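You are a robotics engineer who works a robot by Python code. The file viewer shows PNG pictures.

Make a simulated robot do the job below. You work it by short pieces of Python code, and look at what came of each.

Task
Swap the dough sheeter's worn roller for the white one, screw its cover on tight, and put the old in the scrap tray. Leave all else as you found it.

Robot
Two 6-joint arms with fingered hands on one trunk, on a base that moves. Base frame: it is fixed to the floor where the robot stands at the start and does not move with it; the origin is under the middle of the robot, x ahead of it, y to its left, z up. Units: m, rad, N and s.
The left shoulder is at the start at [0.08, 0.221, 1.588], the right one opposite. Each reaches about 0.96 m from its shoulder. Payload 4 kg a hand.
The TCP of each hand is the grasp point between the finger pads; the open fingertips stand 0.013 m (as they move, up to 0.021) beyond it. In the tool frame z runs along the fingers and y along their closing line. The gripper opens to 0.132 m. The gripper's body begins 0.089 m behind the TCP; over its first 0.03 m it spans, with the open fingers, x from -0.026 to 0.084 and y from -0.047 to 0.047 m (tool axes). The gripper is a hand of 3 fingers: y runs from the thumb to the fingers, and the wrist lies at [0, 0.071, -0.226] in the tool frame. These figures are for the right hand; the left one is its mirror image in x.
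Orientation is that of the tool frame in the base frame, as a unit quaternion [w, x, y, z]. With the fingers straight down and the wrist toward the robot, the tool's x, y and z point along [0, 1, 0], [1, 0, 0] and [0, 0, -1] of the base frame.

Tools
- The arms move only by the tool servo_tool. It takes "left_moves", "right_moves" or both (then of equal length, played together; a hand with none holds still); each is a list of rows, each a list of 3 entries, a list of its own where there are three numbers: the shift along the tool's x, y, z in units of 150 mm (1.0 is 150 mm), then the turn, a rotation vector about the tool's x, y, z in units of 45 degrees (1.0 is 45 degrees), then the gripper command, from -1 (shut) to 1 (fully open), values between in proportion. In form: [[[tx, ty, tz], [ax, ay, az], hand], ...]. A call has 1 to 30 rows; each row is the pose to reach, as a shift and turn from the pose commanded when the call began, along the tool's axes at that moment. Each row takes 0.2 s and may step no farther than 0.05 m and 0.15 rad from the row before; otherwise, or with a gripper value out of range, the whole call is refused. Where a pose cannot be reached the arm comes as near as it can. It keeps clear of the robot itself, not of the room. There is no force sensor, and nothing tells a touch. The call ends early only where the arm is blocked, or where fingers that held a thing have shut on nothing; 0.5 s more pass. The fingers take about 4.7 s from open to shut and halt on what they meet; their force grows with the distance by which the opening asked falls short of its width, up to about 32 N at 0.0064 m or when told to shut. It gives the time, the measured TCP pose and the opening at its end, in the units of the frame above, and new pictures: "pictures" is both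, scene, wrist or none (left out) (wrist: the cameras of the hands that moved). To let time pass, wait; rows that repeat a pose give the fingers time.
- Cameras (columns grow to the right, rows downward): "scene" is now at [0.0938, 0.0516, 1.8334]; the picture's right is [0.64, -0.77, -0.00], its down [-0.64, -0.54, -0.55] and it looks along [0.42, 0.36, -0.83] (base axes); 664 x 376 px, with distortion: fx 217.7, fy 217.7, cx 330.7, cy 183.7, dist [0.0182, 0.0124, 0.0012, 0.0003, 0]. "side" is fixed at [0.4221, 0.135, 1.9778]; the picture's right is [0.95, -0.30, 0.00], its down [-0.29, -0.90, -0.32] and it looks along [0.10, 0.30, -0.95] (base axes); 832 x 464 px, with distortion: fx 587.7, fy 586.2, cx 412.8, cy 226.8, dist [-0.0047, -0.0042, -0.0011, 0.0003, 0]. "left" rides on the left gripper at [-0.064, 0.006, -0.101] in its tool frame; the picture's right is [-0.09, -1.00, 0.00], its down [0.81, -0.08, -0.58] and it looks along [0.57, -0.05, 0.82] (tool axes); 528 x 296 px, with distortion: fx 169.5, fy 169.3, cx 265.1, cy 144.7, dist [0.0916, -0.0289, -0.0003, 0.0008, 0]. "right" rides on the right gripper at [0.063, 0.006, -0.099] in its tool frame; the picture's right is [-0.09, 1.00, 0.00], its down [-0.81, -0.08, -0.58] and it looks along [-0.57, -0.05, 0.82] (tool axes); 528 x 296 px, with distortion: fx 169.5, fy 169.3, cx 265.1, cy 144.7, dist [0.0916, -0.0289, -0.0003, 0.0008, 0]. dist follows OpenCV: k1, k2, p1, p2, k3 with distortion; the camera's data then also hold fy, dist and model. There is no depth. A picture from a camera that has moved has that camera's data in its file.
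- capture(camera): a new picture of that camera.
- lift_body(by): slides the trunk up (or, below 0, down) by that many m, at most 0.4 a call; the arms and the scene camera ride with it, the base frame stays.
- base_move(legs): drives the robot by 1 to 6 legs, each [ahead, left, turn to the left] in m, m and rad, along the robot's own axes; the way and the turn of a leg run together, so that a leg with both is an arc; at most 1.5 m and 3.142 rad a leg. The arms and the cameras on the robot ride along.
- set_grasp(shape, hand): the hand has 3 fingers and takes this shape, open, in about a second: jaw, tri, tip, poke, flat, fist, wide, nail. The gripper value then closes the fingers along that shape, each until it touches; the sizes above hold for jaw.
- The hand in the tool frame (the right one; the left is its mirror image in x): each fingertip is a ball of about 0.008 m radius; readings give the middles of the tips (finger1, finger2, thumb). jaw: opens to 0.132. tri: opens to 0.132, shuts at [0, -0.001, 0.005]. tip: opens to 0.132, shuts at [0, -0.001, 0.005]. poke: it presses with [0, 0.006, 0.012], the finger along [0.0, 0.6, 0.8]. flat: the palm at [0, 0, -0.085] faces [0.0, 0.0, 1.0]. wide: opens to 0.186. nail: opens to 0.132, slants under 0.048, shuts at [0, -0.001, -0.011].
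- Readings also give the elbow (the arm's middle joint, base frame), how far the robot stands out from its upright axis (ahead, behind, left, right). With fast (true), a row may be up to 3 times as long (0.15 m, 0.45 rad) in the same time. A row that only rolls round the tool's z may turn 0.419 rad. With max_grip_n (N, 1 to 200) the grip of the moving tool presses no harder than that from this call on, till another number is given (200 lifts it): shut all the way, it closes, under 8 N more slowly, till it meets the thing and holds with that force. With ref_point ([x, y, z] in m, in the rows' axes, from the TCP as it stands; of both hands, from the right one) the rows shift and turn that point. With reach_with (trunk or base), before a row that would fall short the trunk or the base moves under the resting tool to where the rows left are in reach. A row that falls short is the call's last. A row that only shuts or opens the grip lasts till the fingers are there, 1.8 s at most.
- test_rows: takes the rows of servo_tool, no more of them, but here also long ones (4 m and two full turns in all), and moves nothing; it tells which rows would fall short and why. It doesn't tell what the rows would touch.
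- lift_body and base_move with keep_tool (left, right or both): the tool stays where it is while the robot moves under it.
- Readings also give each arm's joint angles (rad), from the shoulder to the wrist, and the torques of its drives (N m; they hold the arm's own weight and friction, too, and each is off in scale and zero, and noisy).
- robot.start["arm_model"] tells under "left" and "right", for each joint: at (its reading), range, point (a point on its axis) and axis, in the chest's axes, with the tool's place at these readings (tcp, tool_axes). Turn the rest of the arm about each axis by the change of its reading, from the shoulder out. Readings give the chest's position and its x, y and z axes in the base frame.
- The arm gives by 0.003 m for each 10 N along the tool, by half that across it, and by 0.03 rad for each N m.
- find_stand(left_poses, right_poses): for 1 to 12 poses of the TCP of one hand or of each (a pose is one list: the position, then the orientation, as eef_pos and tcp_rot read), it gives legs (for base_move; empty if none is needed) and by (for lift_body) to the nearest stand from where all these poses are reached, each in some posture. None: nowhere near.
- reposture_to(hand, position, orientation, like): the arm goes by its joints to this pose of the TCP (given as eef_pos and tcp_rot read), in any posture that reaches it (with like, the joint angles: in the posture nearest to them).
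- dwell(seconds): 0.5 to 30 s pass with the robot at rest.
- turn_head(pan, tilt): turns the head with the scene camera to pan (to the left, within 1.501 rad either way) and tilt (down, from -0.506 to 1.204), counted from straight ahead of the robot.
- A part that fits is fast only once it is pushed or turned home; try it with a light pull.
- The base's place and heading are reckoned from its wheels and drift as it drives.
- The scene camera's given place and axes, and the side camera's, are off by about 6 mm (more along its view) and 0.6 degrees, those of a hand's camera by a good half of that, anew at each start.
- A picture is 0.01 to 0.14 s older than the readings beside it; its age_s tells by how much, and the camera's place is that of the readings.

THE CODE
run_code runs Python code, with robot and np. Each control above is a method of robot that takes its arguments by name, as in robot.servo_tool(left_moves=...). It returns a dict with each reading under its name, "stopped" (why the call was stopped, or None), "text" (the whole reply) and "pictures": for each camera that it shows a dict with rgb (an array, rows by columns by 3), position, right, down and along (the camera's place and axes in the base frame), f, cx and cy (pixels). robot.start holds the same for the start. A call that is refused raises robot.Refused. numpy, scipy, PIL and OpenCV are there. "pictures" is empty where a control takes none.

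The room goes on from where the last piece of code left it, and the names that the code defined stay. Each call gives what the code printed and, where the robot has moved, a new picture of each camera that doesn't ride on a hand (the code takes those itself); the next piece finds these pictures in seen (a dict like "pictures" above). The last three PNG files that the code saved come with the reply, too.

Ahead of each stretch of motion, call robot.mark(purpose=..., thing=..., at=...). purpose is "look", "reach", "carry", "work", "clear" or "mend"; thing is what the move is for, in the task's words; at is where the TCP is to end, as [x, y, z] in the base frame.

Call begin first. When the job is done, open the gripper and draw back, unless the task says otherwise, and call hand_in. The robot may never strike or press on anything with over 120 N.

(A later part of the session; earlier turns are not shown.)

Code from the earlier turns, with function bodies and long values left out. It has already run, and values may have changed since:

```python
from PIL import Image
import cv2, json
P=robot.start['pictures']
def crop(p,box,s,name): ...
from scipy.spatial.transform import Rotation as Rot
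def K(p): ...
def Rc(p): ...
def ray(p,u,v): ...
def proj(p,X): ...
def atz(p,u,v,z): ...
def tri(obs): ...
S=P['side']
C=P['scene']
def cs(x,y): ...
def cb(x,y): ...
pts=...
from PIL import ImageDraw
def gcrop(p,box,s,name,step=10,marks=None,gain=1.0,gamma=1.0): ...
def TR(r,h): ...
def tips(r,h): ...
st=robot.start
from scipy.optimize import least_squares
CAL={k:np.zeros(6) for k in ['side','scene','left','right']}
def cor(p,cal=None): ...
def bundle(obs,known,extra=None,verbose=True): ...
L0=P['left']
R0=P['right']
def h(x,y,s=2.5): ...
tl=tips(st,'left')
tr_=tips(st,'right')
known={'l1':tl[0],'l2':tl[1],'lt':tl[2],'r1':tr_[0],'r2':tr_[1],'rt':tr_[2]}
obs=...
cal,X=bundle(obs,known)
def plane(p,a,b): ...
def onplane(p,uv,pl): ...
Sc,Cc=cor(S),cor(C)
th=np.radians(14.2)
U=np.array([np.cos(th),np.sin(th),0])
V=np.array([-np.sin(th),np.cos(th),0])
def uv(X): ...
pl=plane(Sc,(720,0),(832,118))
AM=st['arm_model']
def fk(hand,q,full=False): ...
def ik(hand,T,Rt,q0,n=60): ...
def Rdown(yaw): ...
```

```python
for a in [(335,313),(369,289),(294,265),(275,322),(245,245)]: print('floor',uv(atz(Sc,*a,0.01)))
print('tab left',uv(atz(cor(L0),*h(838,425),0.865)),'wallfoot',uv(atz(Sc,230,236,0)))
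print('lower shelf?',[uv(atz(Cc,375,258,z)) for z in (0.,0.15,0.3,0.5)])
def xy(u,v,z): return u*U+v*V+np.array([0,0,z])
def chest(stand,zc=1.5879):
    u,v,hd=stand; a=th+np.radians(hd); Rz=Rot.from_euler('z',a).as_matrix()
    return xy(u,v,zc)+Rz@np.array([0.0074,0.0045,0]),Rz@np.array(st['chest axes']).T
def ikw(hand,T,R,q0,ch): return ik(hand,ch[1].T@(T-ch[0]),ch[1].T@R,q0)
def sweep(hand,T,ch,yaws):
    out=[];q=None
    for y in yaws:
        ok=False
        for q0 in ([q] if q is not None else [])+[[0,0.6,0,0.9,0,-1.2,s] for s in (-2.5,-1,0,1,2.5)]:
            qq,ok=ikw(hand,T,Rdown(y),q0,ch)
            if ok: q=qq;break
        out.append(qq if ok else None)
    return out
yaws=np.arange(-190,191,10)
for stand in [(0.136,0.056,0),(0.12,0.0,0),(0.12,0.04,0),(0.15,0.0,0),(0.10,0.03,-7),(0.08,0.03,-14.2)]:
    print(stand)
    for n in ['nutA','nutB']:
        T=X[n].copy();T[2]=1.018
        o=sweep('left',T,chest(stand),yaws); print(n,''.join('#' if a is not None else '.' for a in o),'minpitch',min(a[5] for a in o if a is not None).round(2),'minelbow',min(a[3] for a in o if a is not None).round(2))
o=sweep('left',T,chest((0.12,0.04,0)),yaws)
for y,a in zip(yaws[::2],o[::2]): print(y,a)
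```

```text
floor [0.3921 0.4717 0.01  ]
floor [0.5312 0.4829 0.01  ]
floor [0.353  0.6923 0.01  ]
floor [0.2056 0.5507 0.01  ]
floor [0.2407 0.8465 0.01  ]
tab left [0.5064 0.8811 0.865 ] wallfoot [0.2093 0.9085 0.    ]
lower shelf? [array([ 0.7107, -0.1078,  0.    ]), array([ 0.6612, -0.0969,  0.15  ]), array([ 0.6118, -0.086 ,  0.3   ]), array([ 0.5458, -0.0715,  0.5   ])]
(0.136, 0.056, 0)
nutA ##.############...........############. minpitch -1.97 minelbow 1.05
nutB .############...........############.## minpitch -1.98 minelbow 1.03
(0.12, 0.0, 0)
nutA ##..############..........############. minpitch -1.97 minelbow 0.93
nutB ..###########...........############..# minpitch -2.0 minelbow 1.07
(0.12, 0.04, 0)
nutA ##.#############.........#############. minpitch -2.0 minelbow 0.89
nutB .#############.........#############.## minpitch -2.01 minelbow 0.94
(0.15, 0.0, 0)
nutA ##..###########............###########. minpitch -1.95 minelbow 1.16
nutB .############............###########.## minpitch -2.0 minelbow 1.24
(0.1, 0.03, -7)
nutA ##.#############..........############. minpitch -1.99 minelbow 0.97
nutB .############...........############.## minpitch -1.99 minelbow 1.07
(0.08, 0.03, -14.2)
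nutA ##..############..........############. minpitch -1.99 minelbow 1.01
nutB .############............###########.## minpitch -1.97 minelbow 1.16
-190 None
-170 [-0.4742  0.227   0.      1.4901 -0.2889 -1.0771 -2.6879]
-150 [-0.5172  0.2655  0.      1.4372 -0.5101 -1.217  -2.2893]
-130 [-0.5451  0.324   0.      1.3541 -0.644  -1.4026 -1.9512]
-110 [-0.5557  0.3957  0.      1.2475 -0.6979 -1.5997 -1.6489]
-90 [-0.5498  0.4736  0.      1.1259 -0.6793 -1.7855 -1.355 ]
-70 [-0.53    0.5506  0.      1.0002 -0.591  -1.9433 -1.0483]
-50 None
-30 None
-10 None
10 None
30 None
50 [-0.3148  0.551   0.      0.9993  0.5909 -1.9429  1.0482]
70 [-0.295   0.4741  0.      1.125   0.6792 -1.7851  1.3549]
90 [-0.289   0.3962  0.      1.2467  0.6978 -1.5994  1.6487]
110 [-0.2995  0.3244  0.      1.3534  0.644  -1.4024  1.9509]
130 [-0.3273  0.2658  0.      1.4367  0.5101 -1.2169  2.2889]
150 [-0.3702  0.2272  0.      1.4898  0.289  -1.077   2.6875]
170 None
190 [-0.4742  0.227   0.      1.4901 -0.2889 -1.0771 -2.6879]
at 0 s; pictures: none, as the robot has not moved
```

```python
def one(hand,T,yaw,ch,s):
    q,ok=ikw(hand,T,Rdown(yaw),[0,0.3,0,1.2,0,-1.0,s],ch); return q.round(2) if ok else None
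yaws=np.arange(-210,-19,5)
for stand in [(0.084,0.234,-14.2),(0.084,0.215,-14.2),(0.10,0.21,-10),(0.11,0.21,-7)]:
  for zc in (1.5879,1.55):
    ch=chest(stand,zc);print(stand,zc,'shoulder',uv(ch[0]+ch[1]@np.array(AM['left']['point'][1])))
    for n in ['nutA','nutB']:
        T=X[n].copy();T[2]=1.018
        o=sweep('left',T,ch,yaws); ys=[y for y,a in zip(yaws,o) if a is not None and a[6]<0];print('  ',n,min(ys),max(ys))
    print('   white',one('left',xy(.555,.355,.91),-165.8,ch,-2.5),'centre',one('left',xy(.712,.138,.98),-165.8,ch,-2.5),'R',one('right',xy(.712,.138,.98),-165.8,ch,-2.5),one('right',xy(.712,.138,.98),-165.8,ch,2.5))
    print('   white up',one('left',xy(.555,.355,1.05),-165.8,ch,-2.5),'cover park',one('left',xy(.56,.09,.885),-165.8,ch,-2.5))
```

```text
(0.084, 0.234, -14.2) 1.5879 shoulder [0.2173 0.4292 1.5881]
   nutA -180 -25
   nutB -195 -100
   white [-0.02 -0.25  0.    1.7  -0.25 -0.78 -2.76] centre [-0.35  0.38  0.    1.16 -0.45 -0.99 -2.4 ] R [-0.5   0.5   0.    0.97 -0.22 -0.8  -2.79] None
   white up [-0.02 -0.27  0.    2.12 -0.19 -1.18 -2.86] cover park [-0.65  0.2   0.    1.13 -0.66 -0.96 -1.96]
(0.084, 0.234, -14.2) 1.55 shoulder [0.2173 0.4292 1.5502]
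   nutA -180 -65
   nutB -195 -80
   white [-0.02 -0.27  0.    1.83 -0.22 -0.89 -2.79] centre [-0.35  0.37  0.    1.29 -0.42 -1.09 -2.45] R [-0.5   0.48  0.    1.12 -0.2  -0.92 -2.82] None
   white up [-0.02 -0.24  0.    2.21 -0.18 -1.3  -2.88] cover park [-0.65  0.17  0.    1.29 -0.61 -1.06 -2.05]
(0.084, 0.215, -14.2) 1.5879 shoulder [0.2173 0.4102 1.5881]
   nutA -175 -45
   nutB -195 -85
   white [ 0.04 -0.27  0.    1.71 -0.19 -0.77 -2.85] centre [-0.32  0.34  0.    1.21 -0.43 -0.99 -2.44] R [-0.53  0.52  0.    0.94 -0.26 -0.8  -2.74] None
   white up [ 0.04 -0.28  0.    2.13 -0.14 -1.17 -2.93] cover park [-0.62  0.15  0.    1.19 -0.64 -0.96 -2.  ]
(0.084, 0.215, -14.2) 1.55 shoulder [0.2173 0.4102 1.5502]
   nutA -175 -65
   nutB -195 -60
   white [ 0.04 -0.28  0.    1.84 -0.17 -0.87 -2.87] centre [-0.32  0.34  0.    1.34 -0.4  -1.09 -2.49] R [-0.53  0.5   0.    1.09 -0.23 -0.92 -2.78] None
   white up [ 0.04 -0.25  0.    2.22 -0.14 -1.28 -2.95] cover park [-0.62  0.12  0.    1.35 -0.6  -1.06 -2.09]
(0.1, 0.21, -10) 1.5879 shoulder [0.2186 0.4144 1.5881]
   nutA -175 -45
   nutB -195 -85
   white [-0.05 -0.27  0.    1.71 -0.2  -0.77 -2.83] centre [-0.4   0.35  0.    1.21 -0.43 -0.99 -2.43] R [-0.48  0.41  0.    1.12 -0.26 -0.87 -2.73] None
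   white up [-0.05 -0.28  0.    2.13 -0.15 -1.17 -2.91] cover park [-0.7   0.16  0.    1.18 -0.65 -0.96 -1.99]
(0.1, 0.21, -10) 1.55 shoulder [0.2186 0.4144 1.5502]
   nutA -175 -65
   nutB -195 -65
   white [-0.05 -0.28  0.    1.84 -0.18 -0.87 -2.85] centre [-0.4   0.34  0.    1.33 -0.41 -1.09 -2.48] R [-0.48  0.4   0.    1.25 -0.24 -0.98 -2.77] None
   white up [-0.05 -0.25  0.    2.22 -0.15 -1.29 -2.93] cover park [-0.7   0.13  0.    1.34 -0.6  -1.06 -2.08]
(0.11, 0.21, -7) 1.5879 shoulder [0.2177 0.4203 1.5881]
   nutA -175 -40
   nutB -195 -90
   white [-0.12 -0.26  0.    1.71 -0.22 -0.77 -2.8 ] centre [-0.47  0.36  0.    1.19 -0.44 -0.99 -2.42] R [-0.44  0.34  0.    1.22 -0.26 -0.9  -2.74] None
   white up [-0.12 -0.27  0.    2.13 -0.17 -1.17 -2.89] cover park [-0.76  0.18  0.    1.16 -0.65 -0.96 -1.98]
(0.11, 0.21, -7) 1.55 shoulder [0.2177 0.4203 1.5502]
   nutA -175 -65
   nutB -195 -70
   white [-0.12 -0.28  0.    1.83 -0.2  -0.88 -2.83] centre [-0.47  0.35  0.    1.31 -0.41 -1.09 -2.47] R [-0.44  0.33  0.    1.34 -0.24 -1.01 -2.77] None
   white up [-0.12 -0.25  0.    2.22 -0.16 -1.29 -2.91] cover park [-0.76  0.14  0.    1.32 -0.6  -1.06 -2.07]
at 0 s; pictures: none, as the robot has not moved
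```

```python
robot.mark(purpose='reach',thing='dough sheeter',at=[0.696,0.25,1.177])
r=robot.base_move(legs=[[0.03,0.23,0]])
print(r['text'])
def cap(c):
    p=robot.capture(camera=c)['pictures'][c];p['cam']=c;return p
S1,C1,R1,L1=[cap(c) for c in ('side','scene','right','left')]; r1=r
gcrop(R1,(0,0,528,296),2.5,'a.png',step=20)
```

```text
clock: 3.0
left_eef_pos: [0.5624, 0.912, 1.1751]
left_tcp_rot: [-0.001, 0.707, 0.707, -0.003]
left_grip_width: 0.1318
left_shape: jaw
left_fingertips: [[-0.0123, 0.0741, 0.0052], [0.0113, 0.0736, 0.0046], [-0.0003, -0.0753, 0.004]]
left_joint angles: [0.73, 1.3, 0.0, 0.024, -0.461, -1.855, -0.738]
left_joint torques: [0.12, 33.53, -0.87, 5.77, -0.38, -0.45, 0.16]
left_elbow: [0.3869, 0.6972, 1.524]
right_eef_pos: [0.6969, 0.2461, 1.1766]
right_tcp_rot: [-0.001, 0.707, 0.707, -0.002]
right_grip_width: 0.132
right_shape: jaw
right_fingertips: [[0.0119, 0.0733, 0.0057], [-0.0122, 0.0748, 0.0056], [-0.0005, -0.0757, 0.0044]]
right_joint angles: [-0.349, 1.299, 0.0, 0.03, 0.243, -1.986, 0.372]
right_joint torques: [0.82, 22.18, 0.32, 4.22, 0.51, -0.91, 0.21]
right_elbow: [0.4618, 0.1388, 1.522]
trunk travel left (down, up): [-0.84, 0.0]
robot x, y, heading: [0.0304, 0.2302, 0.002]
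stands out: [0.801, 0.29, 0.74, 0.311]
chest position: [0.0363, 0.232, 1.5872]
chest axes: [[1.0, -0.0006, -0.0039], [0.0006, 1.0, -0.0011], [0.0039, 0.0011, 1.0]]
head pan, tilt: [0.698, 0.981]
at 3 s; pictures: scene, side, a.png
```

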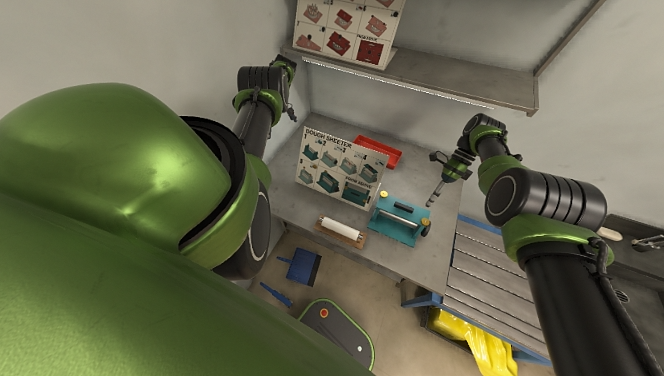

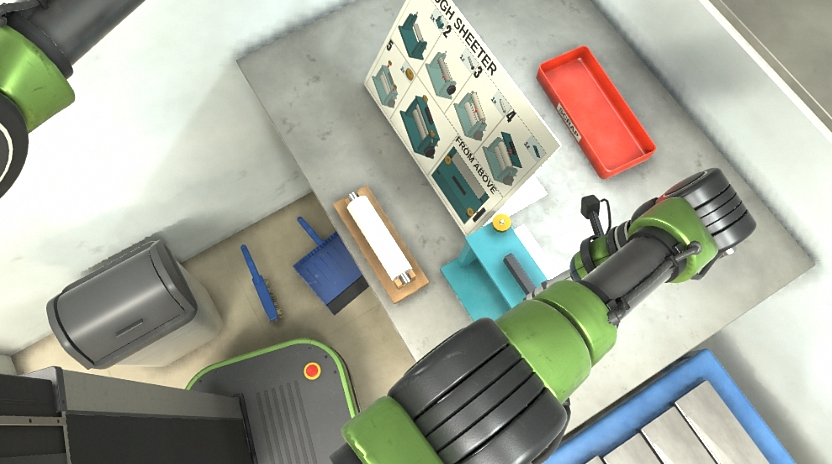

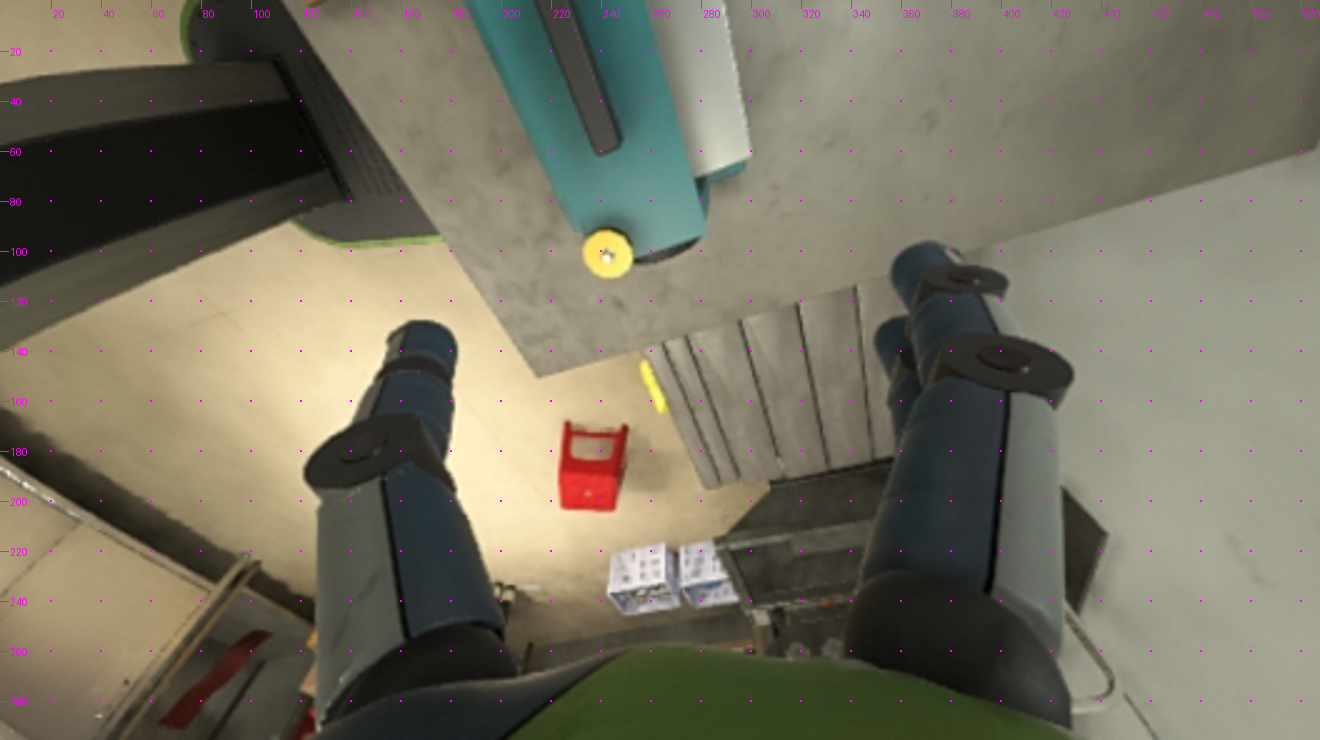

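```python
# rectify card
BL,BR,TRr=X['cardBL'],X['cardBR'],X['cardTR']
a,b=np.meshgrid(np.linspace(-.02,1.02,1400),np.linspace(1.02,-.02,1020))
W=BL+a[...,None]*(BR-BL)+b[...,None]*(TRr-BR)
m=proj(cor(S1),W.reshape(-1,3)).reshape(1020,1400,2).astype(np.float32)
Image.fromarray(cv2.remap(S1['rgb'],m[...,0],m[...,1],cv2.INTER_CUBIC)).save('a.png')
gcrop(C1,(285,120,465,295),6.5,'b.png',gain=1.3)
gcrop(R1,(190,20,320,160),8,'c.png')
```

```text
at 3 s; pictures: a.png, b.png, c.png
```

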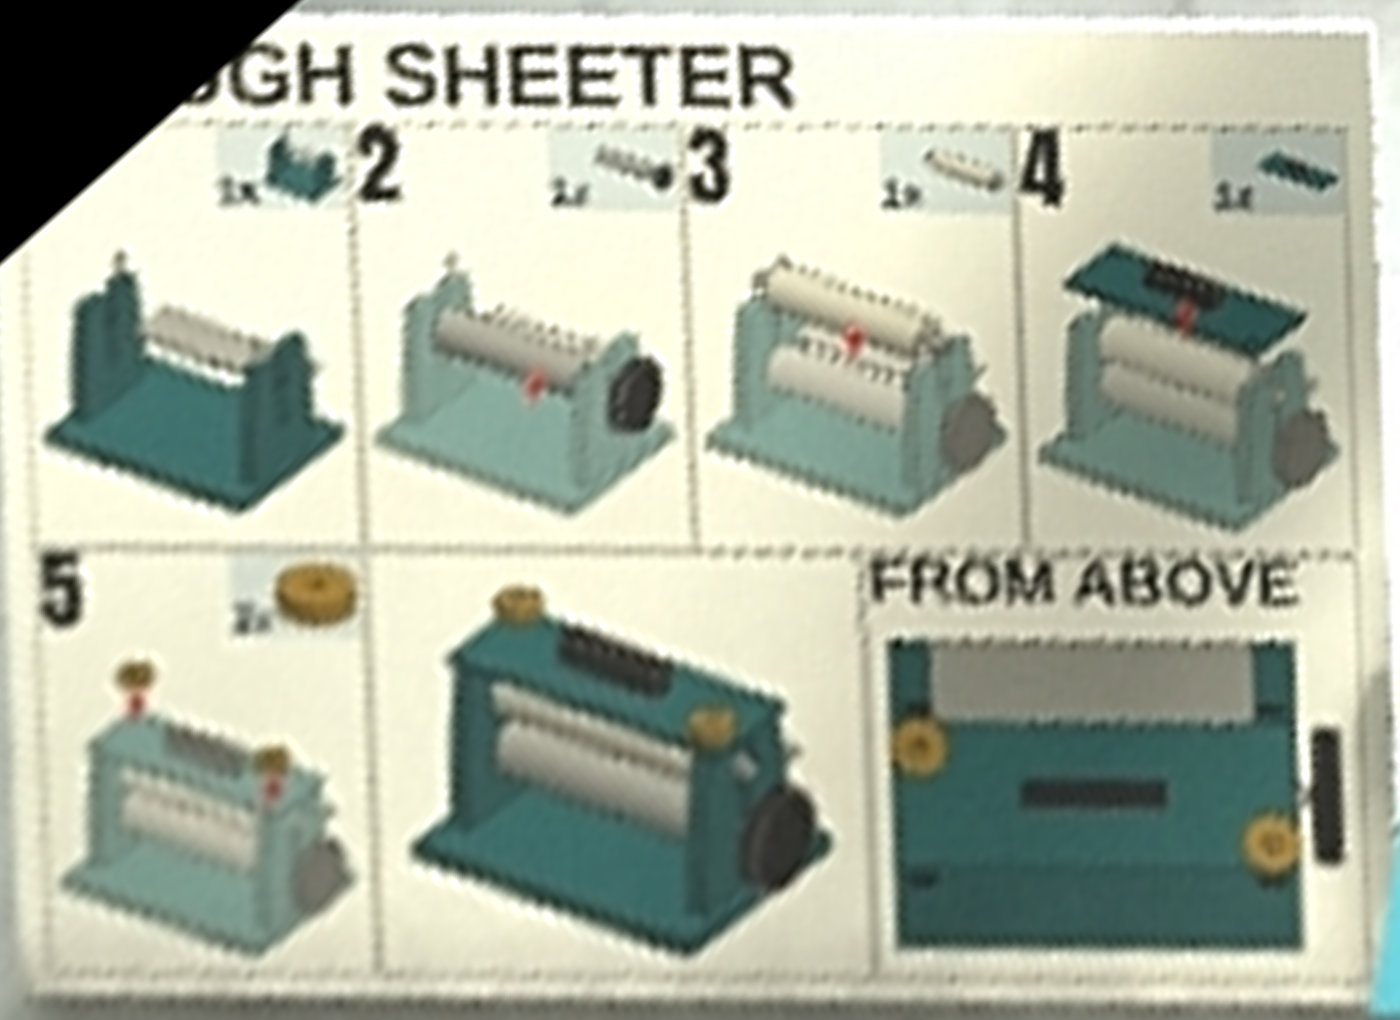

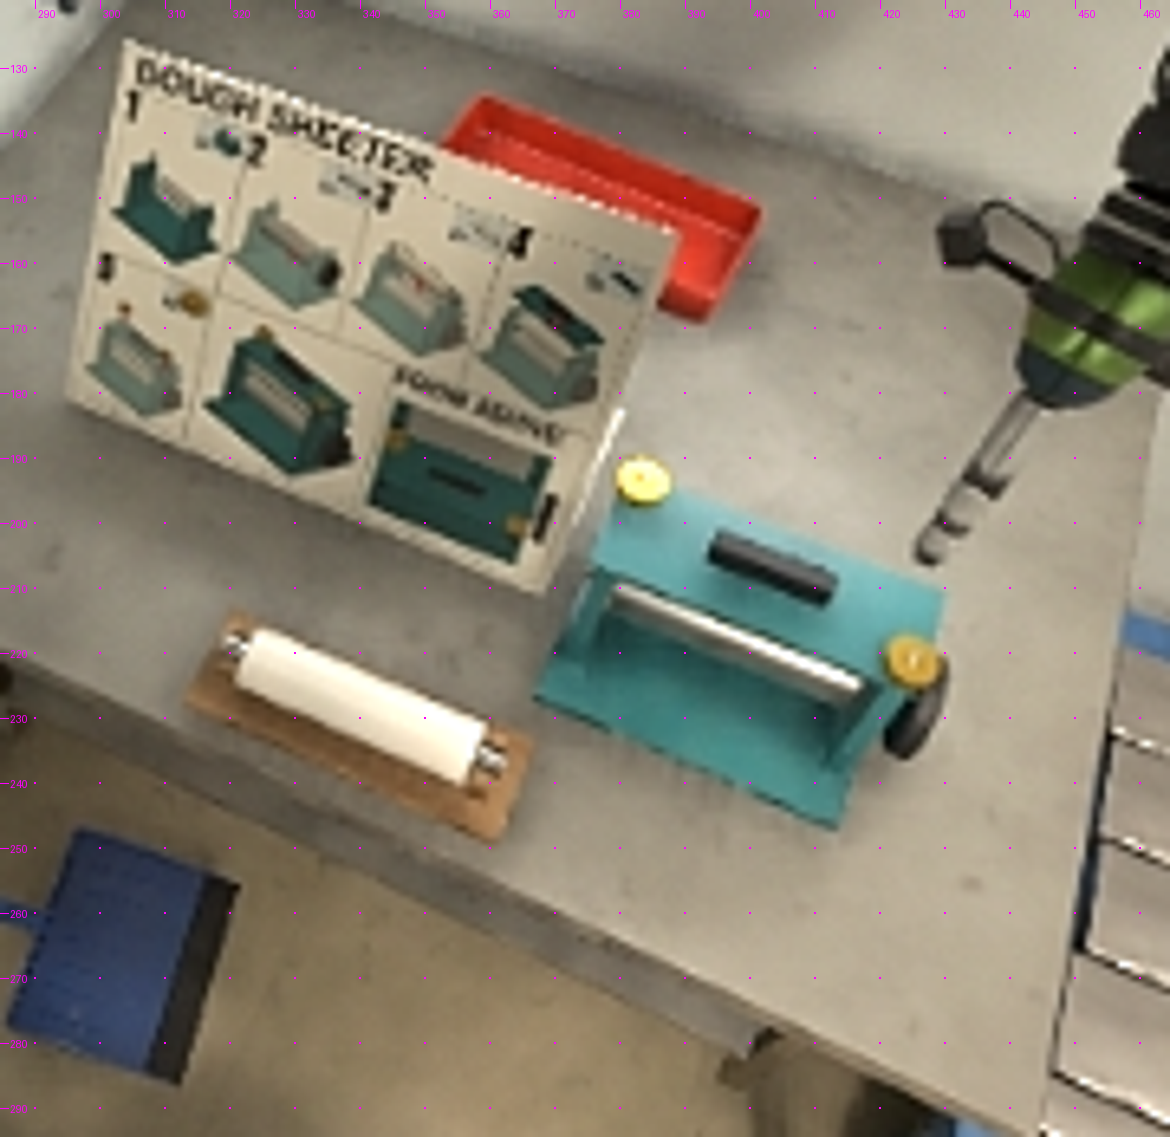

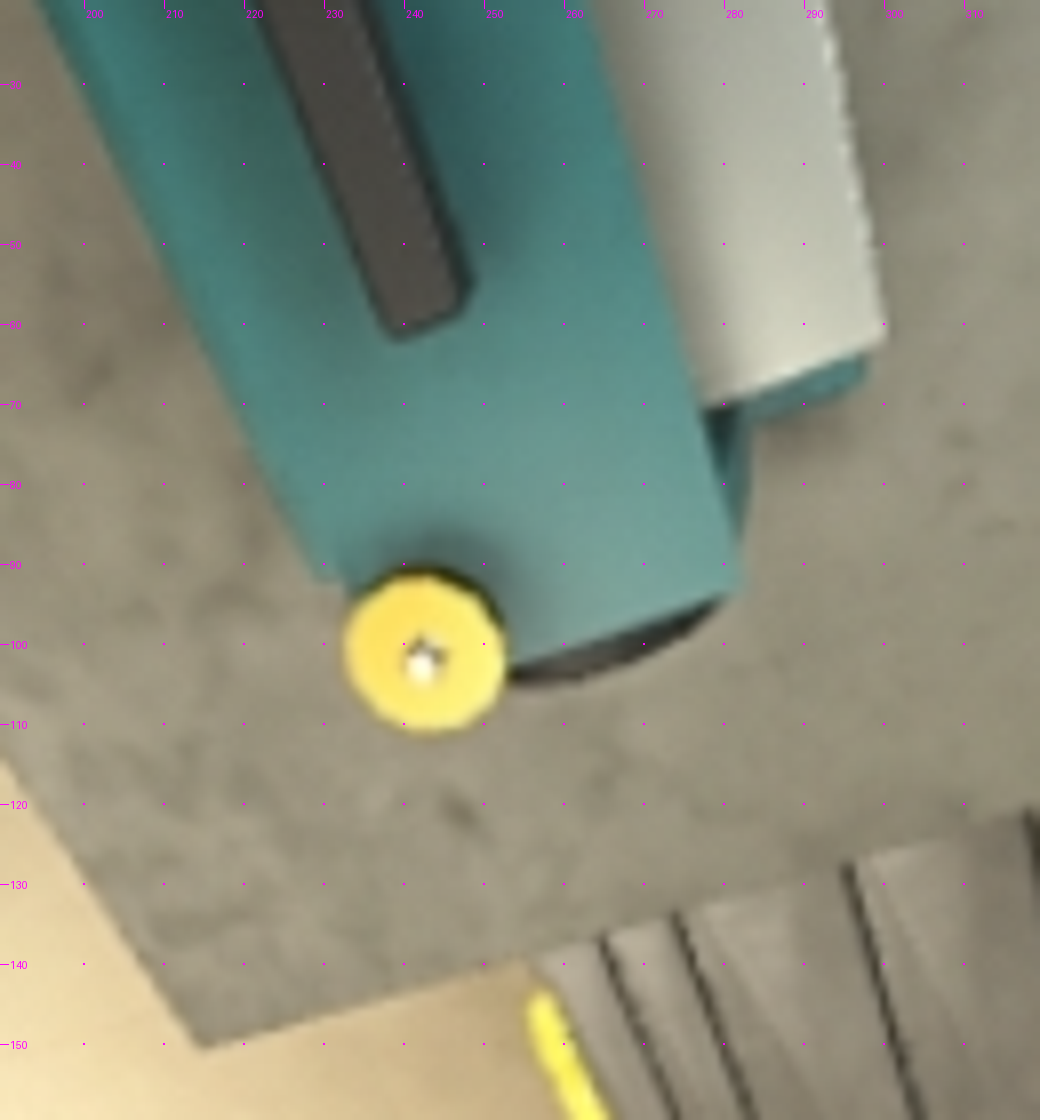

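```python
def g(x,y,box,s): return (box[0]+x/s-.5,box[1]+y/s-.5)
b1=lambda x,y:g(x,y,(285,120),6.5); c1=lambda x,y:g(x,y,(190,20),8)
obs+=[('nutA',C1,b1(643,479)),('nutB',C1,b1(912,659)),('covFR',C1,b1(946,590)),('covNL',C1,b1(590,560)),('baseNL',C1,b1(534,695)),('baseNR',C1,b1(838,829)),('board1',C1,b1(497,843)),('board2',C1,b1(535,738)),('board3',C1,b1(185,702)),('board4',C1,b1(235,611)),
('cardBL',C1,b1(66,402)),('cardBR',C1,b1(541,596)),('cardTR',C1,b1(680,232)),('trayFL',C1,b1(484,95)),('trayFR',C1,b1(761,205)),('trayNRb',C1,b1(703,323)),('rollEndL',C1,b1(226,642),1),('rollEndR',C1,b1(501,762),1),
('nutB',R1,c1(425,653)),('covFR',R1,c1(742,589)),('tabNR',R1,c1(203,1051)),('tabNR',R0,h(497,188),1.5),('tabFR',R1,h(1318,148),1.5)]
ex=lambda X:[(X['nutA'][2]-X['nutB'][2])/.0005,(X['covNL'][2]-X['covFR'][2])/.0005,(X['baseNL'][2]-X['baseNR'][2])/.0005]+[(X[k][2]-X['tabNR'][2])/.001 for k in('tabFR','trayNRb')]+[(X[k][2]-X['board1'][2])/.001 for k in('board2','board3','board4')]
cal,X=bundle(obs,known,ex); CAL.update(cal)
for k,v in X.items(): print(k,v,uv(v))
```

```text
res g1 scene [ 0.7559 -2.3508]
side [-0.0018 -0.0063 -0.0007 -0.0028 -0.0013  0.0036]
scene [0.0023 0.0107 0.0044 0.0045 0.0002 0.0031]
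left [-0.0035  0.0008 -0.0016  0.0004 -0.0031 -0.0001]
right [-0.0066 -0.0019  0.0004  0.0007  0.0013 -0.0083]
l1 [0.604  0.6723 1.1694] [0.7505 0.5036 1.1694]
l2 [0.6035 0.6959 1.17  ] [0.7557 0.5266 1.17  ]
lt [0.4546 0.6841 1.171 ] [0.6085 0.5517 1.171 ]
r1 [0.739  0.0311 1.1715] [ 0.724  -0.1511  1.1715]
r2 [0.7405 0.007  1.1716] [ 0.7196 -0.1749  1.1716]
rt [0.59   0.0187 1.1732] [ 0.5765 -0.1266  1.1732]
baseNL [0.5493 0.3965 0.8681] [0.6297 0.2496 0.8681]
baseNR [0.6012 0.1854 0.8681] [0.6283 0.0322 0.8681]
board1 [0.4443 0.357  0.8728] [0.5183 0.2371 0.8728]
board2 [0.5199 0.3761 0.8727] [0.5963 0.2371 0.8727]
board3 [0.385  0.5869 0.873 ] [0.5172 0.4745 0.873 ]
board4 [0.4615 0.6066 0.8727] [0.5962 0.4749 0.8727]
cardBL [0.5189 0.8408 0.8642] [0.7093 0.6879 0.8642]
cardBR [0.6163 0.4399 0.8731] [0.7054 0.2752 0.8731]
cardTR [0.7702 0.474  1.1215] [0.8629 0.2706 1.1215]
covFR [0.7227 0.2157 1.0003] [0.7536 0.0318 1.0003]
covNL [0.5938 0.4063 1.0003] [0.6753 0.2482 1.0003]
g1 [0.6126 0.7492 0.9913] [0.7777 0.576  0.9913]
g2 [0.638  0.6554 0.9861] [0.7793 0.4789 0.9861]
nutA [0.66   0.4098 1.0129] [0.7404 0.2354 1.0129]
nutB [0.6551 0.2134 1.0128] [0.6874 0.0461 1.0128]
rollEndL [0.4269 0.5834 0.9061] [0.5569 0.4608 0.9061]
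rollEndR [0.4758 0.3836 0.909 ] [0.5553 0.2552 0.909 ]
tabFR [1.2547 0.1871 0.8563] [ 1.2622 -0.1264  0.8563]
tabNR [ 0.5098 -0.0004  0.8562] [ 0.4942 -0.1254  0.8562]
trayFL [0.9945 0.7632 0.9055] [1.1514 0.4959 0.9055]
trayFR [1.0335 0.4963 0.9082] [1.1237 0.2276 0.9082]
trayNRb [0.9311 0.4803 0.8563] [1.0205 0.2373 0.8563]
at 3 s; pictures: none, as the robot has not moved
```

```python
from scipy.spatial.transform import Slerp
from scipy.interpolate import PchipInterpolator
last=r1
def gc(w): return float(np.clip(2*w/0.132-1,-1,1))
def rows_of(hand,poses,ref=None):
    t0,R0_=ref if ref is not None else TR(last,hand)
    return [[list(map(float,R0_.T@(T-t0)/0.15)),list(map(float,Rot.from_matrix(R0_.T@R).as_rotvec()/(np.pi/4))),gc(w)] for T,R,w in poses]
def yaw_of(R): return np.degrees(np.arctan2(R[1,1],R[0,1]))
def show(r,hs=('left','right')):
    print('t',r['clock'],'stopped',r['stopped'],'chest z',r['chest position'][2])
    for hd in hs:
        t,R=TR(r,hd);print(hd,t,'uv',uv(t)[:2],'yaw %.1f'%yaw_of(R),'z',R[:2,2],'w',r[hd+'_grip_width'],'\n   q',r[hd+'_joint angles'],'tq',r[hd+'_joint torques'],'\n   tips',r[hd+'_fingertips'])
def servo(left=None,right=None,quiet=False,**kw):
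    global last
    a={}
    if left is not None:a['left_moves']=left
    if right is not None:a['right_moves']=right
    r=robot.servo_tool(**a,**kw); last=r
    for k,p in r['pictures'].items(): p['cam']=k
    if not quiet: show(r,[k[:-6] for k in a])
    if r['stopped']: print(r['text'][:600])
    return r
def chnow(): return np.array(last['chest position']),np.array(last['chest axes']).T
def check(hand,poses,pr=True):
    q=np.array(last[hand+'_joint angles']);ch=chnow();t0,R0_=TR(last,hand)
    off=t0-(ch[0]+ch[1]@fk(hand,q)[0]);out=[]
    for i,(T,R,w) in enumerate(poses):
        q,ok=ikw(hand,T-off,R,q+np.array([0,0,0,.3*(q[3]<.2),0,0,0]),ch);out.append(q)
        d=np.linalg.norm(T-t0);a=Rot.from_matrix(R0_.T@R).magnitude();t0,R0_=T,R
        if pr or not ok: print(i,ok,uv(T).round(3),'%.3f %.3f'%(d,a),q.round(2))
    return out
def ease(n,a=0.2):
    t=np.arange(1,n+1)/n; v=1/(1-a)
    return np.where(t<a,v*t*t/(2*a),np.where(t>1-a,1-v*(1-t)**2/(2*a),v*(t-a/2)))
def swing(hand,T1,y1,w1,bow,tiltmax,n=30):
    t0,R0_=TR(last,hand);ch=chnow();sh=ch[0]+ch[1]@np.array(AM[hand]['point'][1]);out=[]
    tl=PchipInterpolator([0,.25,.4,.8,1],[0,tiltmax*.9,tiltmax,0,0])
    for s in ease(n,0.12):
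        T=t0+(T1-t0)*s+bow*4*s*(1-s);d=T-sh;d[2]=0;d/=np.linalg.norm(d)
        R=Rot.from_rotvec(np.cross(d,[0,0,1])*np.radians(tl(s))).as_matrix()@Rdown(y1*s)
        out.append((T,R,0.132+(w1-0.132)*s))
    return out
pl_=swing('left',np.array([0.660,0.410,1.085]),-171,0.056,np.array([-0.03,0,0.025]),10)
pr_=swing('right',np.array([0.56,-0.06,1.12]),150,0.066,np.array([0.03,0,0.01]),22)
check('left',pl_);check('right',pr_)
print(robot.test_rows(left_moves=rows_of('left',pl_),right_moves=rows_of('right',pr_))['text'])
```

```text
0 False [0.768 0.744 1.175] 0.003 0.019 [ 0.73  1.07  0.    0.5  -0.51 -2.01 -0.87]
1 False [0.766 0.736 1.175] 0.008 0.049 [ 0.71  0.99  0.    0.66 -0.55 -2.01 -0.95]
2 False [0.762 0.723 1.175] 0.013 0.082 [ 0.69  0.9   0.    0.85 -0.6  -2.01 -1.05]
3 False [0.758 0.706 1.175] 0.018 0.111 [ 0.66  0.8   0.    1.03 -0.65 -2.01 -1.16]
4 False [0.753 0.687 1.175] 0.019 0.116 [ 0.63  0.72  0.    1.18 -0.69 -2.01 -1.26]
5 False [0.749 0.669 1.174] 0.019 0.115 [ 0.6   0.65  0.    1.3  -0.72 -2.01 -1.35]
6 False [0.745 0.65  1.173] 0.019 0.114 [ 0.56  0.59  0.    1.4  -0.74 -2.01 -1.44]
7 False [0.741 0.632 1.172] 0.019 0.114 [ 0.53  0.54  0.    1.48 -0.75 -2.01 -1.52]
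8 True [0.738 0.613 1.17 ] 0.019 0.113 [ 0.5   0.49  0.    1.55 -0.76 -1.97 -1.59]
9 True [0.735 0.594 1.169] 0.019 0.113 [ 0.46  0.45  0.    1.62 -0.77 -1.93 -1.66]
10 True [0.733 0.575 1.166] 0.019 0.113 [ 0.42  0.41  0.    1.67 -0.76 -1.89 -1.72]
11 True [0.73  0.556 1.164] 0.019 0.113 [ 0.39  0.37  0.    1.72 -0.76 -1.85 -1.78]
12 True [0.728 0.537 1.161] 0.019 0.113 [ 0.35  0.34  0.    1.76 -0.75 -1.8  -1.85]
13 True [0.727 0.518 1.158] 0.020 0.113 [ 0.32  0.31  0.    1.79 -0.73 -1.76 -1.91]
14 True [0.726 0.498 1.155] 0.020 0.114 [ 0.28  0.29  0.    1.81 -0.71 -1.73 -1.97]
15 True [0.725 0.479 1.151] 0.020 0.115 [ 0.25  0.28  0.    1.82 -0.69 -1.7  -2.04]
16 True [0.724 0.459 1.148] 0.020 0.115 [ 0.21  0.27  0.    1.82 -0.66 -1.67 -2.11]
17 True [0.724 0.44  1.144] 0.020 0.116 [ 0.18  0.26  0.    1.82 -0.63 -1.64 -2.18]
18 True [0.724 0.42  1.139] 0.020 0.116 [ 0.15  0.26  0.    1.82 -0.6  -1.61 -2.24]
19 True [0.724 0.4   1.134] 0.020 0.115 [ 0.12  0.25  0.    1.81 -0.56 -1.58 -2.31]
20 True [0.725 0.381 1.129] 0.020 0.114 [ 0.08  0.25  0.    1.8  -0.52 -1.55 -2.38]
21 True [0.726 0.361 1.124] 0.021 0.114 [ 0.05  0.25  0.    1.78 -0.48 -1.51 -2.44]
22 True [0.728 0.341 1.119] 0.021 0.113 [ 0.02  0.25  0.    1.77 -0.44 -1.47 -2.5 ]
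23 True [0.729 0.321 1.113] 0.021 0.113 [-0.    0.25  0.    1.75 -0.4  -1.42 -2.56]
24 True [0.731 0.301 1.107] 0.021 0.113 [-0.03  0.25  0.    1.73 -0.35 -1.37 -2.63]
25 True [0.734 0.28  1.1  ] 0.021 0.113 [-0.06  0.26  0.    1.7  -0.3  -1.33 -2.7 ]
26 True [0.737 0.261 1.094] 0.020 0.107 [-0.08  0.27  0.    1.67 -0.25 -1.28 -2.77]
27 True [0.739 0.247 1.089] 0.015 0.079 [-0.09  0.27  0.    1.64 -0.21 -1.25 -2.83]
28 True [0.74  0.238 1.086] 0.009 0.047 [-0.1   0.28  0.    1.63 -0.19 -1.23 -2.86]
29 True [0.74  0.236 1.085] 0.003 0.016 [-0.11  0.28  0.    1.62 -0.18 -1.23 -2.88]
0 False [0.735 0.066 1.177] 0.002 0.021 [-0.35  1.1   0.    0.47  0.26 -2.01  0.42]
1 False [0.734 0.061 1.176] 0.005 0.052 [-0.34  1.02  0.    0.63  0.24 -2.01  0.38]
2 False [0.731 0.054 1.176] 0.008 0.086 [-0.34  0.94  0.    0.8   0.19 -2.01  0.3 ]
3 False [0.728 0.043 1.175] 0.011 0.114 [-0.33  0.86  0.    0.98  0.11 -2.01  0.17]
4 False [0.723 0.033 1.174] 0.012 0.116 [-0.33  0.79  0.    1.12  0.01 -2.01  0.02]
5 False [0.718 0.022 1.173] 0.012 0.112 [-0.33  0.73  0.    1.22 -0.09 -2.01 -0.13]
6 False [0.713 0.011 1.172] 0.012 0.108 [-0.33  0.68  0.    1.3  -0.18 -2.01 -0.27]
7 False [0.708 0.001 1.17 ] 0.012 0.104 [-0.33  0.64  0.    1.37 -0.27 -2.01 -0.41]
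8 False [ 0.702 -0.01   1.169] 0.012 0.102 [-0.32  0.6   0.    1.41 -0.36 -2.01 -0.54]
9 False [ 0.696 -0.02   1.168] 0.012 0.101 [-0.32  0.57  0.    1.46 -0.44 -2.01 -0.66]
10 False [ 0.69  -0.031  1.166] 0.012 0.101 [-0.32  0.53  0.    1.51 -0.51 -2.01 -0.78]
11 False [ 0.683 -0.041  1.164] 0.012 0.101 [-0.31  0.49  0.    1.55 -0.57 -2.01 -0.9 ]
12 False [ 0.676 -0.051  1.162] 0.013 0.101 [-0.3   0.46  0.    1.58 -0.62 -2.01 -1.01]
13 False [ 0.669 -0.061  1.16 ] 0.013 0.103 [-0.29  0.44  0.    1.61 -0.67 -2.01 -1.13]
14 False [ 0.661 -0.071  1.158] 0.013 0.106 [-0.28  0.42  0.    1.63 -0.71 -2.01 -1.25]
15 True [ 0.653 -0.081  1.156] 0.013 0.110 [-0.27  0.41  0.    1.64 -0.74 -1.99 -1.38]
16 True [ 0.645 -0.091  1.154] 0.013 0.113 [-0.25  0.4   0.    1.65 -0.76 -1.96 -1.5 ]
17 True [ 0.636 -0.101  1.151] 0.013 0.113 [-0.24  0.39  0.    1.66 -0.76 -1.92 -1.63]
18 True [ 0.627 -0.111  1.149] 0.013 0.113 [-0.22  0.38  0.    1.67 -0.76 -1.89 -1.75]
19 True [ 0.618 -0.12   1.146] 0.014 0.110 [-0.19  0.36  0.    1.68 -0.74 -1.85 -1.87]
20 True [ 0.608 -0.13   1.143] 0.014 0.106 [-0.17  0.34  0.    1.71 -0.72 -1.81 -1.99]
21 True [ 0.598 -0.139  1.14 ] 0.014 0.102 [-0.14  0.31  0.    1.74 -0.68 -1.76 -2.09]
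22 True [ 0.588 -0.148  1.137] 0.014 0.100 [-0.12  0.28  0.    1.79 -0.64 -1.7  -2.19]
23 True [ 0.577 -0.158  1.134] 0.014 0.099 [-0.08  0.24  0.    1.84 -0.58 -1.65 -2.29]
24 True [ 0.566 -0.167  1.131] 0.015 0.099 [-0.05  0.2   0.    1.88 -0.52 -1.59 -2.39]
25 True [ 0.554 -0.176  1.128] 0.015 0.099 [-0.01  0.16  0.    1.92 -0.46 -1.53 -2.5 ]
26 True [ 0.543 -0.184  1.124] 0.014 0.094 [ 0.03  0.12  0.    1.96 -0.38 -1.48 -2.61]
27 True [ 0.535 -0.191  1.122] 0.011 0.069 [ 0.06  0.1   0.    1.98 -0.33 -1.45 -2.69]
28 True [ 0.53  -0.194  1.121] 0.006 0.041 [ 0.08  0.08  0.    1.99 -0.29 -1.43 -2.74]
29 True [ 0.528 -0.196  1.12 ] 0.002 0.014 [ 0.09  0.08  0.    2.   -0.28 -1.43 -2.76]
left hand would fall short: row 2, 3, 4, 5, 6, 7, 8, 9, 10, 11, 12, 13, 14, 15, 16, 17, 18, 19, 20, 21, 22, 23, 24, 25, 26, 27, 28, 29, 30 (row 2: joint 3 at its end (1 is at the shoulder); short by 0.01 m and 0.052 rad; another posture of the arm reaches the last pose; with reach_with the robot looks for a place from which the rows are in reach)
right hand would fall short: row 2, 3, 4, 5, 6, 7, 8, 9, 10, 11, 12, 13, 14, 15, 16, 17, 18, 19, 20, 21, 22, 23, 24, 25, 26, 27, 28, 29, 30 (row 2: joint 3, 5 at its end (1 is at the shoulder); short by 0.006 m and 0.052 rad; another posture of the arm reaches the last pose; with reach_with the robot looks for a place from which the rows are in reach)
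left fingertips at the last pose, as now bent (base frame): [[0.582, 0.409, 1.082], [0.585, 0.385, 1.082], [0.731, 0.421, 1.083]]
right fingertips at the last pose, as now bent (base frame): [[0.485, -0.033, 1.116], [0.497, -0.013, 1.116], [0.62, -0.097, 1.117]]
at 3 s; pictures: scene, side
```

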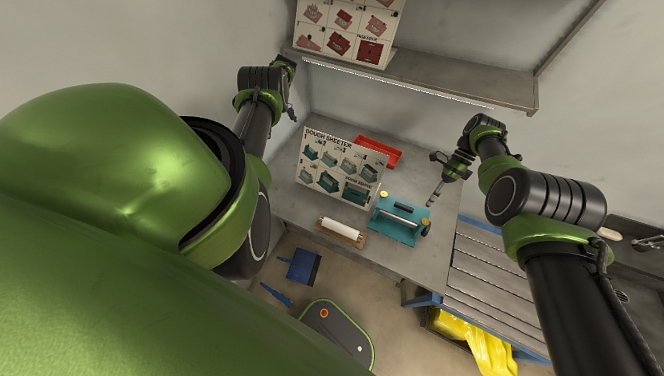

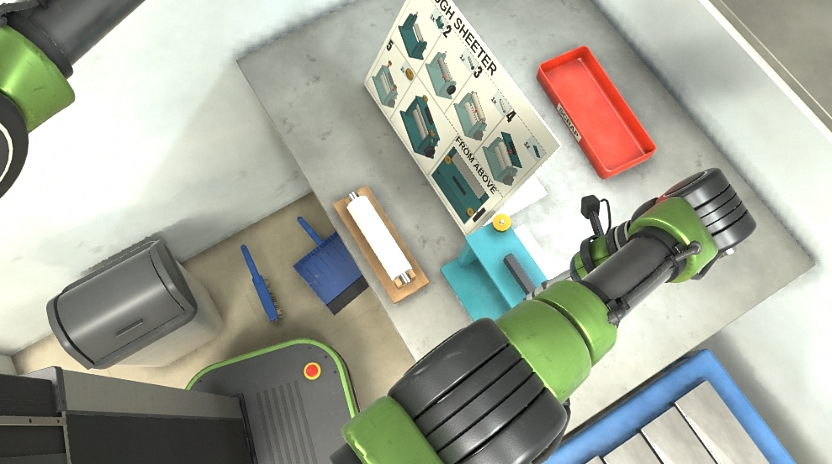

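```python
def jpath(hand,q1,w0,w1,n=30,a=0.15):
    q0=np.array(last[hand+'_joint angles']);ch=chnow();t0,R0_=TR(last,hand)
    f0=fk(hand,q0);off=t0-(ch[0]+ch[1]@f0[0]);dR=Rot.from_matrix(R0_@(ch[1]@f0[1]).T).as_rotvec();out=[]
    for s in ease(n,a):
        t,R=fk(hand,q0+(np.array(q1)-q0)*s);out.append((ch[0]+ch[1]@t+off,Rot.from_rotvec(dR*(1-s)).as_matrix()@ch[1]@R,w0+(w1-w0)*s))
    return out
qL=check('left',pl_,False)[-1];qR=check('right',pr_,False)[-1]
pl2=jpath('left',qL,.132,.056);pr2=jpath('right',qR,.132,.066)
for hd,pp in (('left',pl2),('right',pr2)):
    for T,R,w in pp[::2]: print(hd,uv(T).round(3),'z',R[:,2].round(2),'tips',uv(T+R@[0,.083,.013]).round(3),uv(T+R@[0,-.083,.013]).round(3))
print(robot.test_rows(left_moves=rows_of('left',pl2),right_moves=rows_of('right',pr2))['text'])
```

```text
0 False [0.768 0.744 1.175] 0.003 0.019 [ 0.73  1.07  0.    0.5  -0.51 -2.01 -0.87]
1 False [0.766 0.736 1.175] 0.008 0.049 [ 0.71  0.99  0.    0.66 -0.55 -2.01 -0.95]
2 False [0.762 0.723 1.175] 0.013 0.082 [ 0.69  0.9   0.    0.85 -0.6  -2.01 -1.05]
3 False [0.758 0.706 1.175] 0.018 0.111 [ 0.66  0.8   0.    1.03 -0.65 -2.01 -1.16]
4 False [0.753 0.687 1.175] 0.019 0.116 [ 0.63  0.72  0.    1.18 -0.69 -2.01 -1.26]
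5 False [0.749 0.669 1.174] 0.019 0.115 [ 0.6   0.65  0.    1.3  -0.72 -2.01 -1.35]
6 False [0.745 0.65  1.173] 0.019 0.114 [ 0.56  0.59  0.    1.4  -0.74 -2.01 -1.44]
7 False [0.741 0.632 1.172] 0.019 0.114 [ 0.53  0.54  0.    1.48 -0.75 -2.01 -1.52]
0 False [0.735 0.066 1.177] 0.002 0.021 [-0.35  1.1   0.    0.47  0.26 -2.01  0.42]
1 False [0.734 0.061 1.176] 0.005 0.052 [-0.34  1.02  0.    0.63  0.24 -2.01  0.38]
2 False [0.731 0.054 1.176] 0.008 0.086 [-0.34  0.94  0.    0.8   0.19 -2.01  0.3 ]
3 False [0.728 0.043 1.175] 0.011 0.114 [-0.33  0.86  0.    0.98  0.11 -2.01  0.17]
4 False [0.723 0.033 1.174] 0.012 0.116 [-0.33  0.79  0.    1.12  0.01 -2.01  0.02]
5 False [0.718 0.022 1.173] 0.012 0.112 [-0.33  0.73  0.    1.22 -0.09 -2.01 -0.13]
6 False [0.713 0.011 1.172] 0.012 0.108 [-0.33  0.68  0.    1.3  -0.18 -2.01 -0.27]
7 False [0.708 0.001 1.17 ] 0.012 0.104 [-0.33  0.64  0.    1.37 -0.27 -2.01 -0.41]
8 False [ 0.702 -0.01   1.169] 0.012 0.102 [-0.32  0.6   0.    1.41 -0.36 -2.01 -0.54]
9 False [ 0.696 -0.02   1.168] 0.012 0.101 [-0.32  0.57  0.    1.46 -0.44 -2.01 -0.66]
10 False [ 0.69  -0.031  1.166] 0.012 0.101 [-0.32  0.53  0.    1.51 -0.51 -2.01 -0.78]
11 False [ 0.683 -0.041  1.164] 0.012 0.101 [-0.31  0.49  0.    1.55 -0.57 -2.01 -0.9 ]
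12 False [ 0.676 -0.051  1.162] 0.013 0.101 [-0.3   0.46  0.    1.58 -0.62 -2.01 -1.01]
13 False [ 0.669 -0.061  1.16 ] 0.013 0.103 [-0.29  0.44  0.    1.61 -0.67 -2.01 -1.13]
14 False [ 0.661 -0.071  1.158] 0.013 0.106 [-0.28  0.42  0.    1.63 -0.71 -2.01 -1.25]
left [0.771 0.744 1.174] z [-0.   -0.01 -1.  ] tips [0.851 0.722 1.161] [0.691 0.765 1.161]
left [0.788 0.723 1.165] z [ 0.03 -0.04 -1.  ] tips [0.866 0.694 1.155] [0.71  0.751 1.149]
left [0.816 0.68  1.149] z [ 0.09 -0.1  -0.99] tips [0.887 0.636 1.145] [0.746 0.721 1.127]
left [0.84  0.629 1.133] z [ 0.12 -0.18 -0.98] tips [0.899 0.57  1.136] [0.782 0.683 1.104]
left [0.855 0.578 1.119] z [ 0.12 -0.25 -0.96] tips [0.899 0.507 1.129] [0.812 0.641 1.085]
left [0.862 0.527 1.108] z [ 0.1  -0.31 -0.95] tips [0.888 0.448 1.121] [0.836 0.597 1.069]
left [0.861 0.478 1.097] z [ 0.07 -0.35 -0.94] tips [0.868 0.396 1.114] [0.854 0.551 1.056]
left [0.855 0.433 1.089] z [ 0.02 -0.36 -0.93] tips [0.841 0.352 1.107] [0.867 0.505 1.047]
left [0.843 0.391 1.082] z [-0.03 -0.35 -0.94] tips [0.81  0.316 1.099] [0.874 0.458 1.04 ]
left [0.828 0.354 1.076] z [-0.07 -0.32 -0.95] tips [0.777 0.289 1.091] [0.875 0.412 1.038]
left [0.809 0.321 1.073] z [-0.09 -0.26 -0.96] tips [0.744 0.269 1.083] [0.871 0.366 1.039]
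left [0.79  0.291 1.073] z [-0.1  -0.19 -0.98] tips [0.714 0.256 1.076] [0.862 0.323 1.044]
left [0.769 0.266 1.075] z [-0.08 -0.11 -0.99] tips [0.687 0.248 1.072] [0.849 0.281 1.053]
left [0.751 0.246 1.081] z [-0.03 -0.04 -1.  ] tips [0.667 0.244 1.071] [0.833 0.247 1.064]
left [0.742 0.237 1.084] z [-0. -0. -1.] tips [0.659 0.243 1.072] [0.824 0.23  1.071]
right [0.738 0.067 1.175] z [ 0.    0.01 -1.  ] tips [0.818 0.048 1.162] [0.657 0.087 1.162]
right [0.751 0.064 1.165] z [ 0.05  0.07 -1.  ] tips [0.834 0.051 1.157] [0.671 0.079 1.148]
right [0.774 0.057 1.149] z [ 0.13  0.2  -0.97] tips [0.858 0.056 1.15 ] [0.694 0.062 1.123]
right [0.79  0.047 1.136] z [ 0.19  0.33 -0.93] tips [0.872 0.06  1.149] [0.715 0.04  1.098]
right [0.797 0.035 1.126] z [ 0.22  0.44 -0.87] tips [0.873 0.063 1.15 ] [0.73  0.016 1.079]
right [0.794 0.02  1.118] z [ 0.22  0.52 -0.82] tips [0.859 0.062 1.152] [ 0.738 -0.009  1.063]
right [0.783 0.004 1.112] z [ 0.19  0.58 -0.79] tips [0.834 0.058 1.152] [ 0.74  -0.036  1.052]
right [ 0.763 -0.015  1.107] z [ 0.15  0.61 -0.78] tips [0.797 0.049 1.149] [ 0.736 -0.064  1.044]
right [ 0.736 -0.036  1.101] z [ 0.11  0.6  -0.79] tips [0.753 0.036 1.141] [ 0.726 -0.094  1.041]
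right [ 0.704 -0.061  1.097] z [ 0.06  0.56 -0.82] tips [0.704 0.016 1.131] [ 0.71  -0.124  1.041]
right [ 0.668 -0.088  1.094] z [ 0.02  0.49 -0.87] tips [ 0.651 -0.01   1.119] [ 0.689 -0.154  1.047]
right [ 0.629 -0.118  1.095] z [-0.01  0.38 -0.93] tips [ 0.597 -0.042  1.108] [ 0.664 -0.185  1.057]
right [ 0.588 -0.15   1.101] z [-0.01  0.24 -0.97] tips [ 0.542 -0.08   1.102] [ 0.634 -0.215  1.074]
right [ 0.55  -0.179  1.111] z [-0.01  0.09 -1.  ] tips [ 0.495 -0.116  1.103] [ 0.606 -0.24   1.093]
right [ 0.531 -0.194  1.119] z [-0.    0.01 -1.  ] tips [ 0.472 -0.135  1.106] [ 0.59  -0.252  1.105]
every row is in reach
left fingertips at the last pose, as now bent (base frame): [[0.582, 0.409, 1.082], [0.585, 0.385, 1.082], [0.731, 0.421, 1.083]]
right fingertips at the last pose, as now bent (base frame): [[0.485, -0.033, 1.116], [0.497, -0.013, 1.116], [0.62, -0.097, 1.117]]
at 3 s; pictures: scene, side
```

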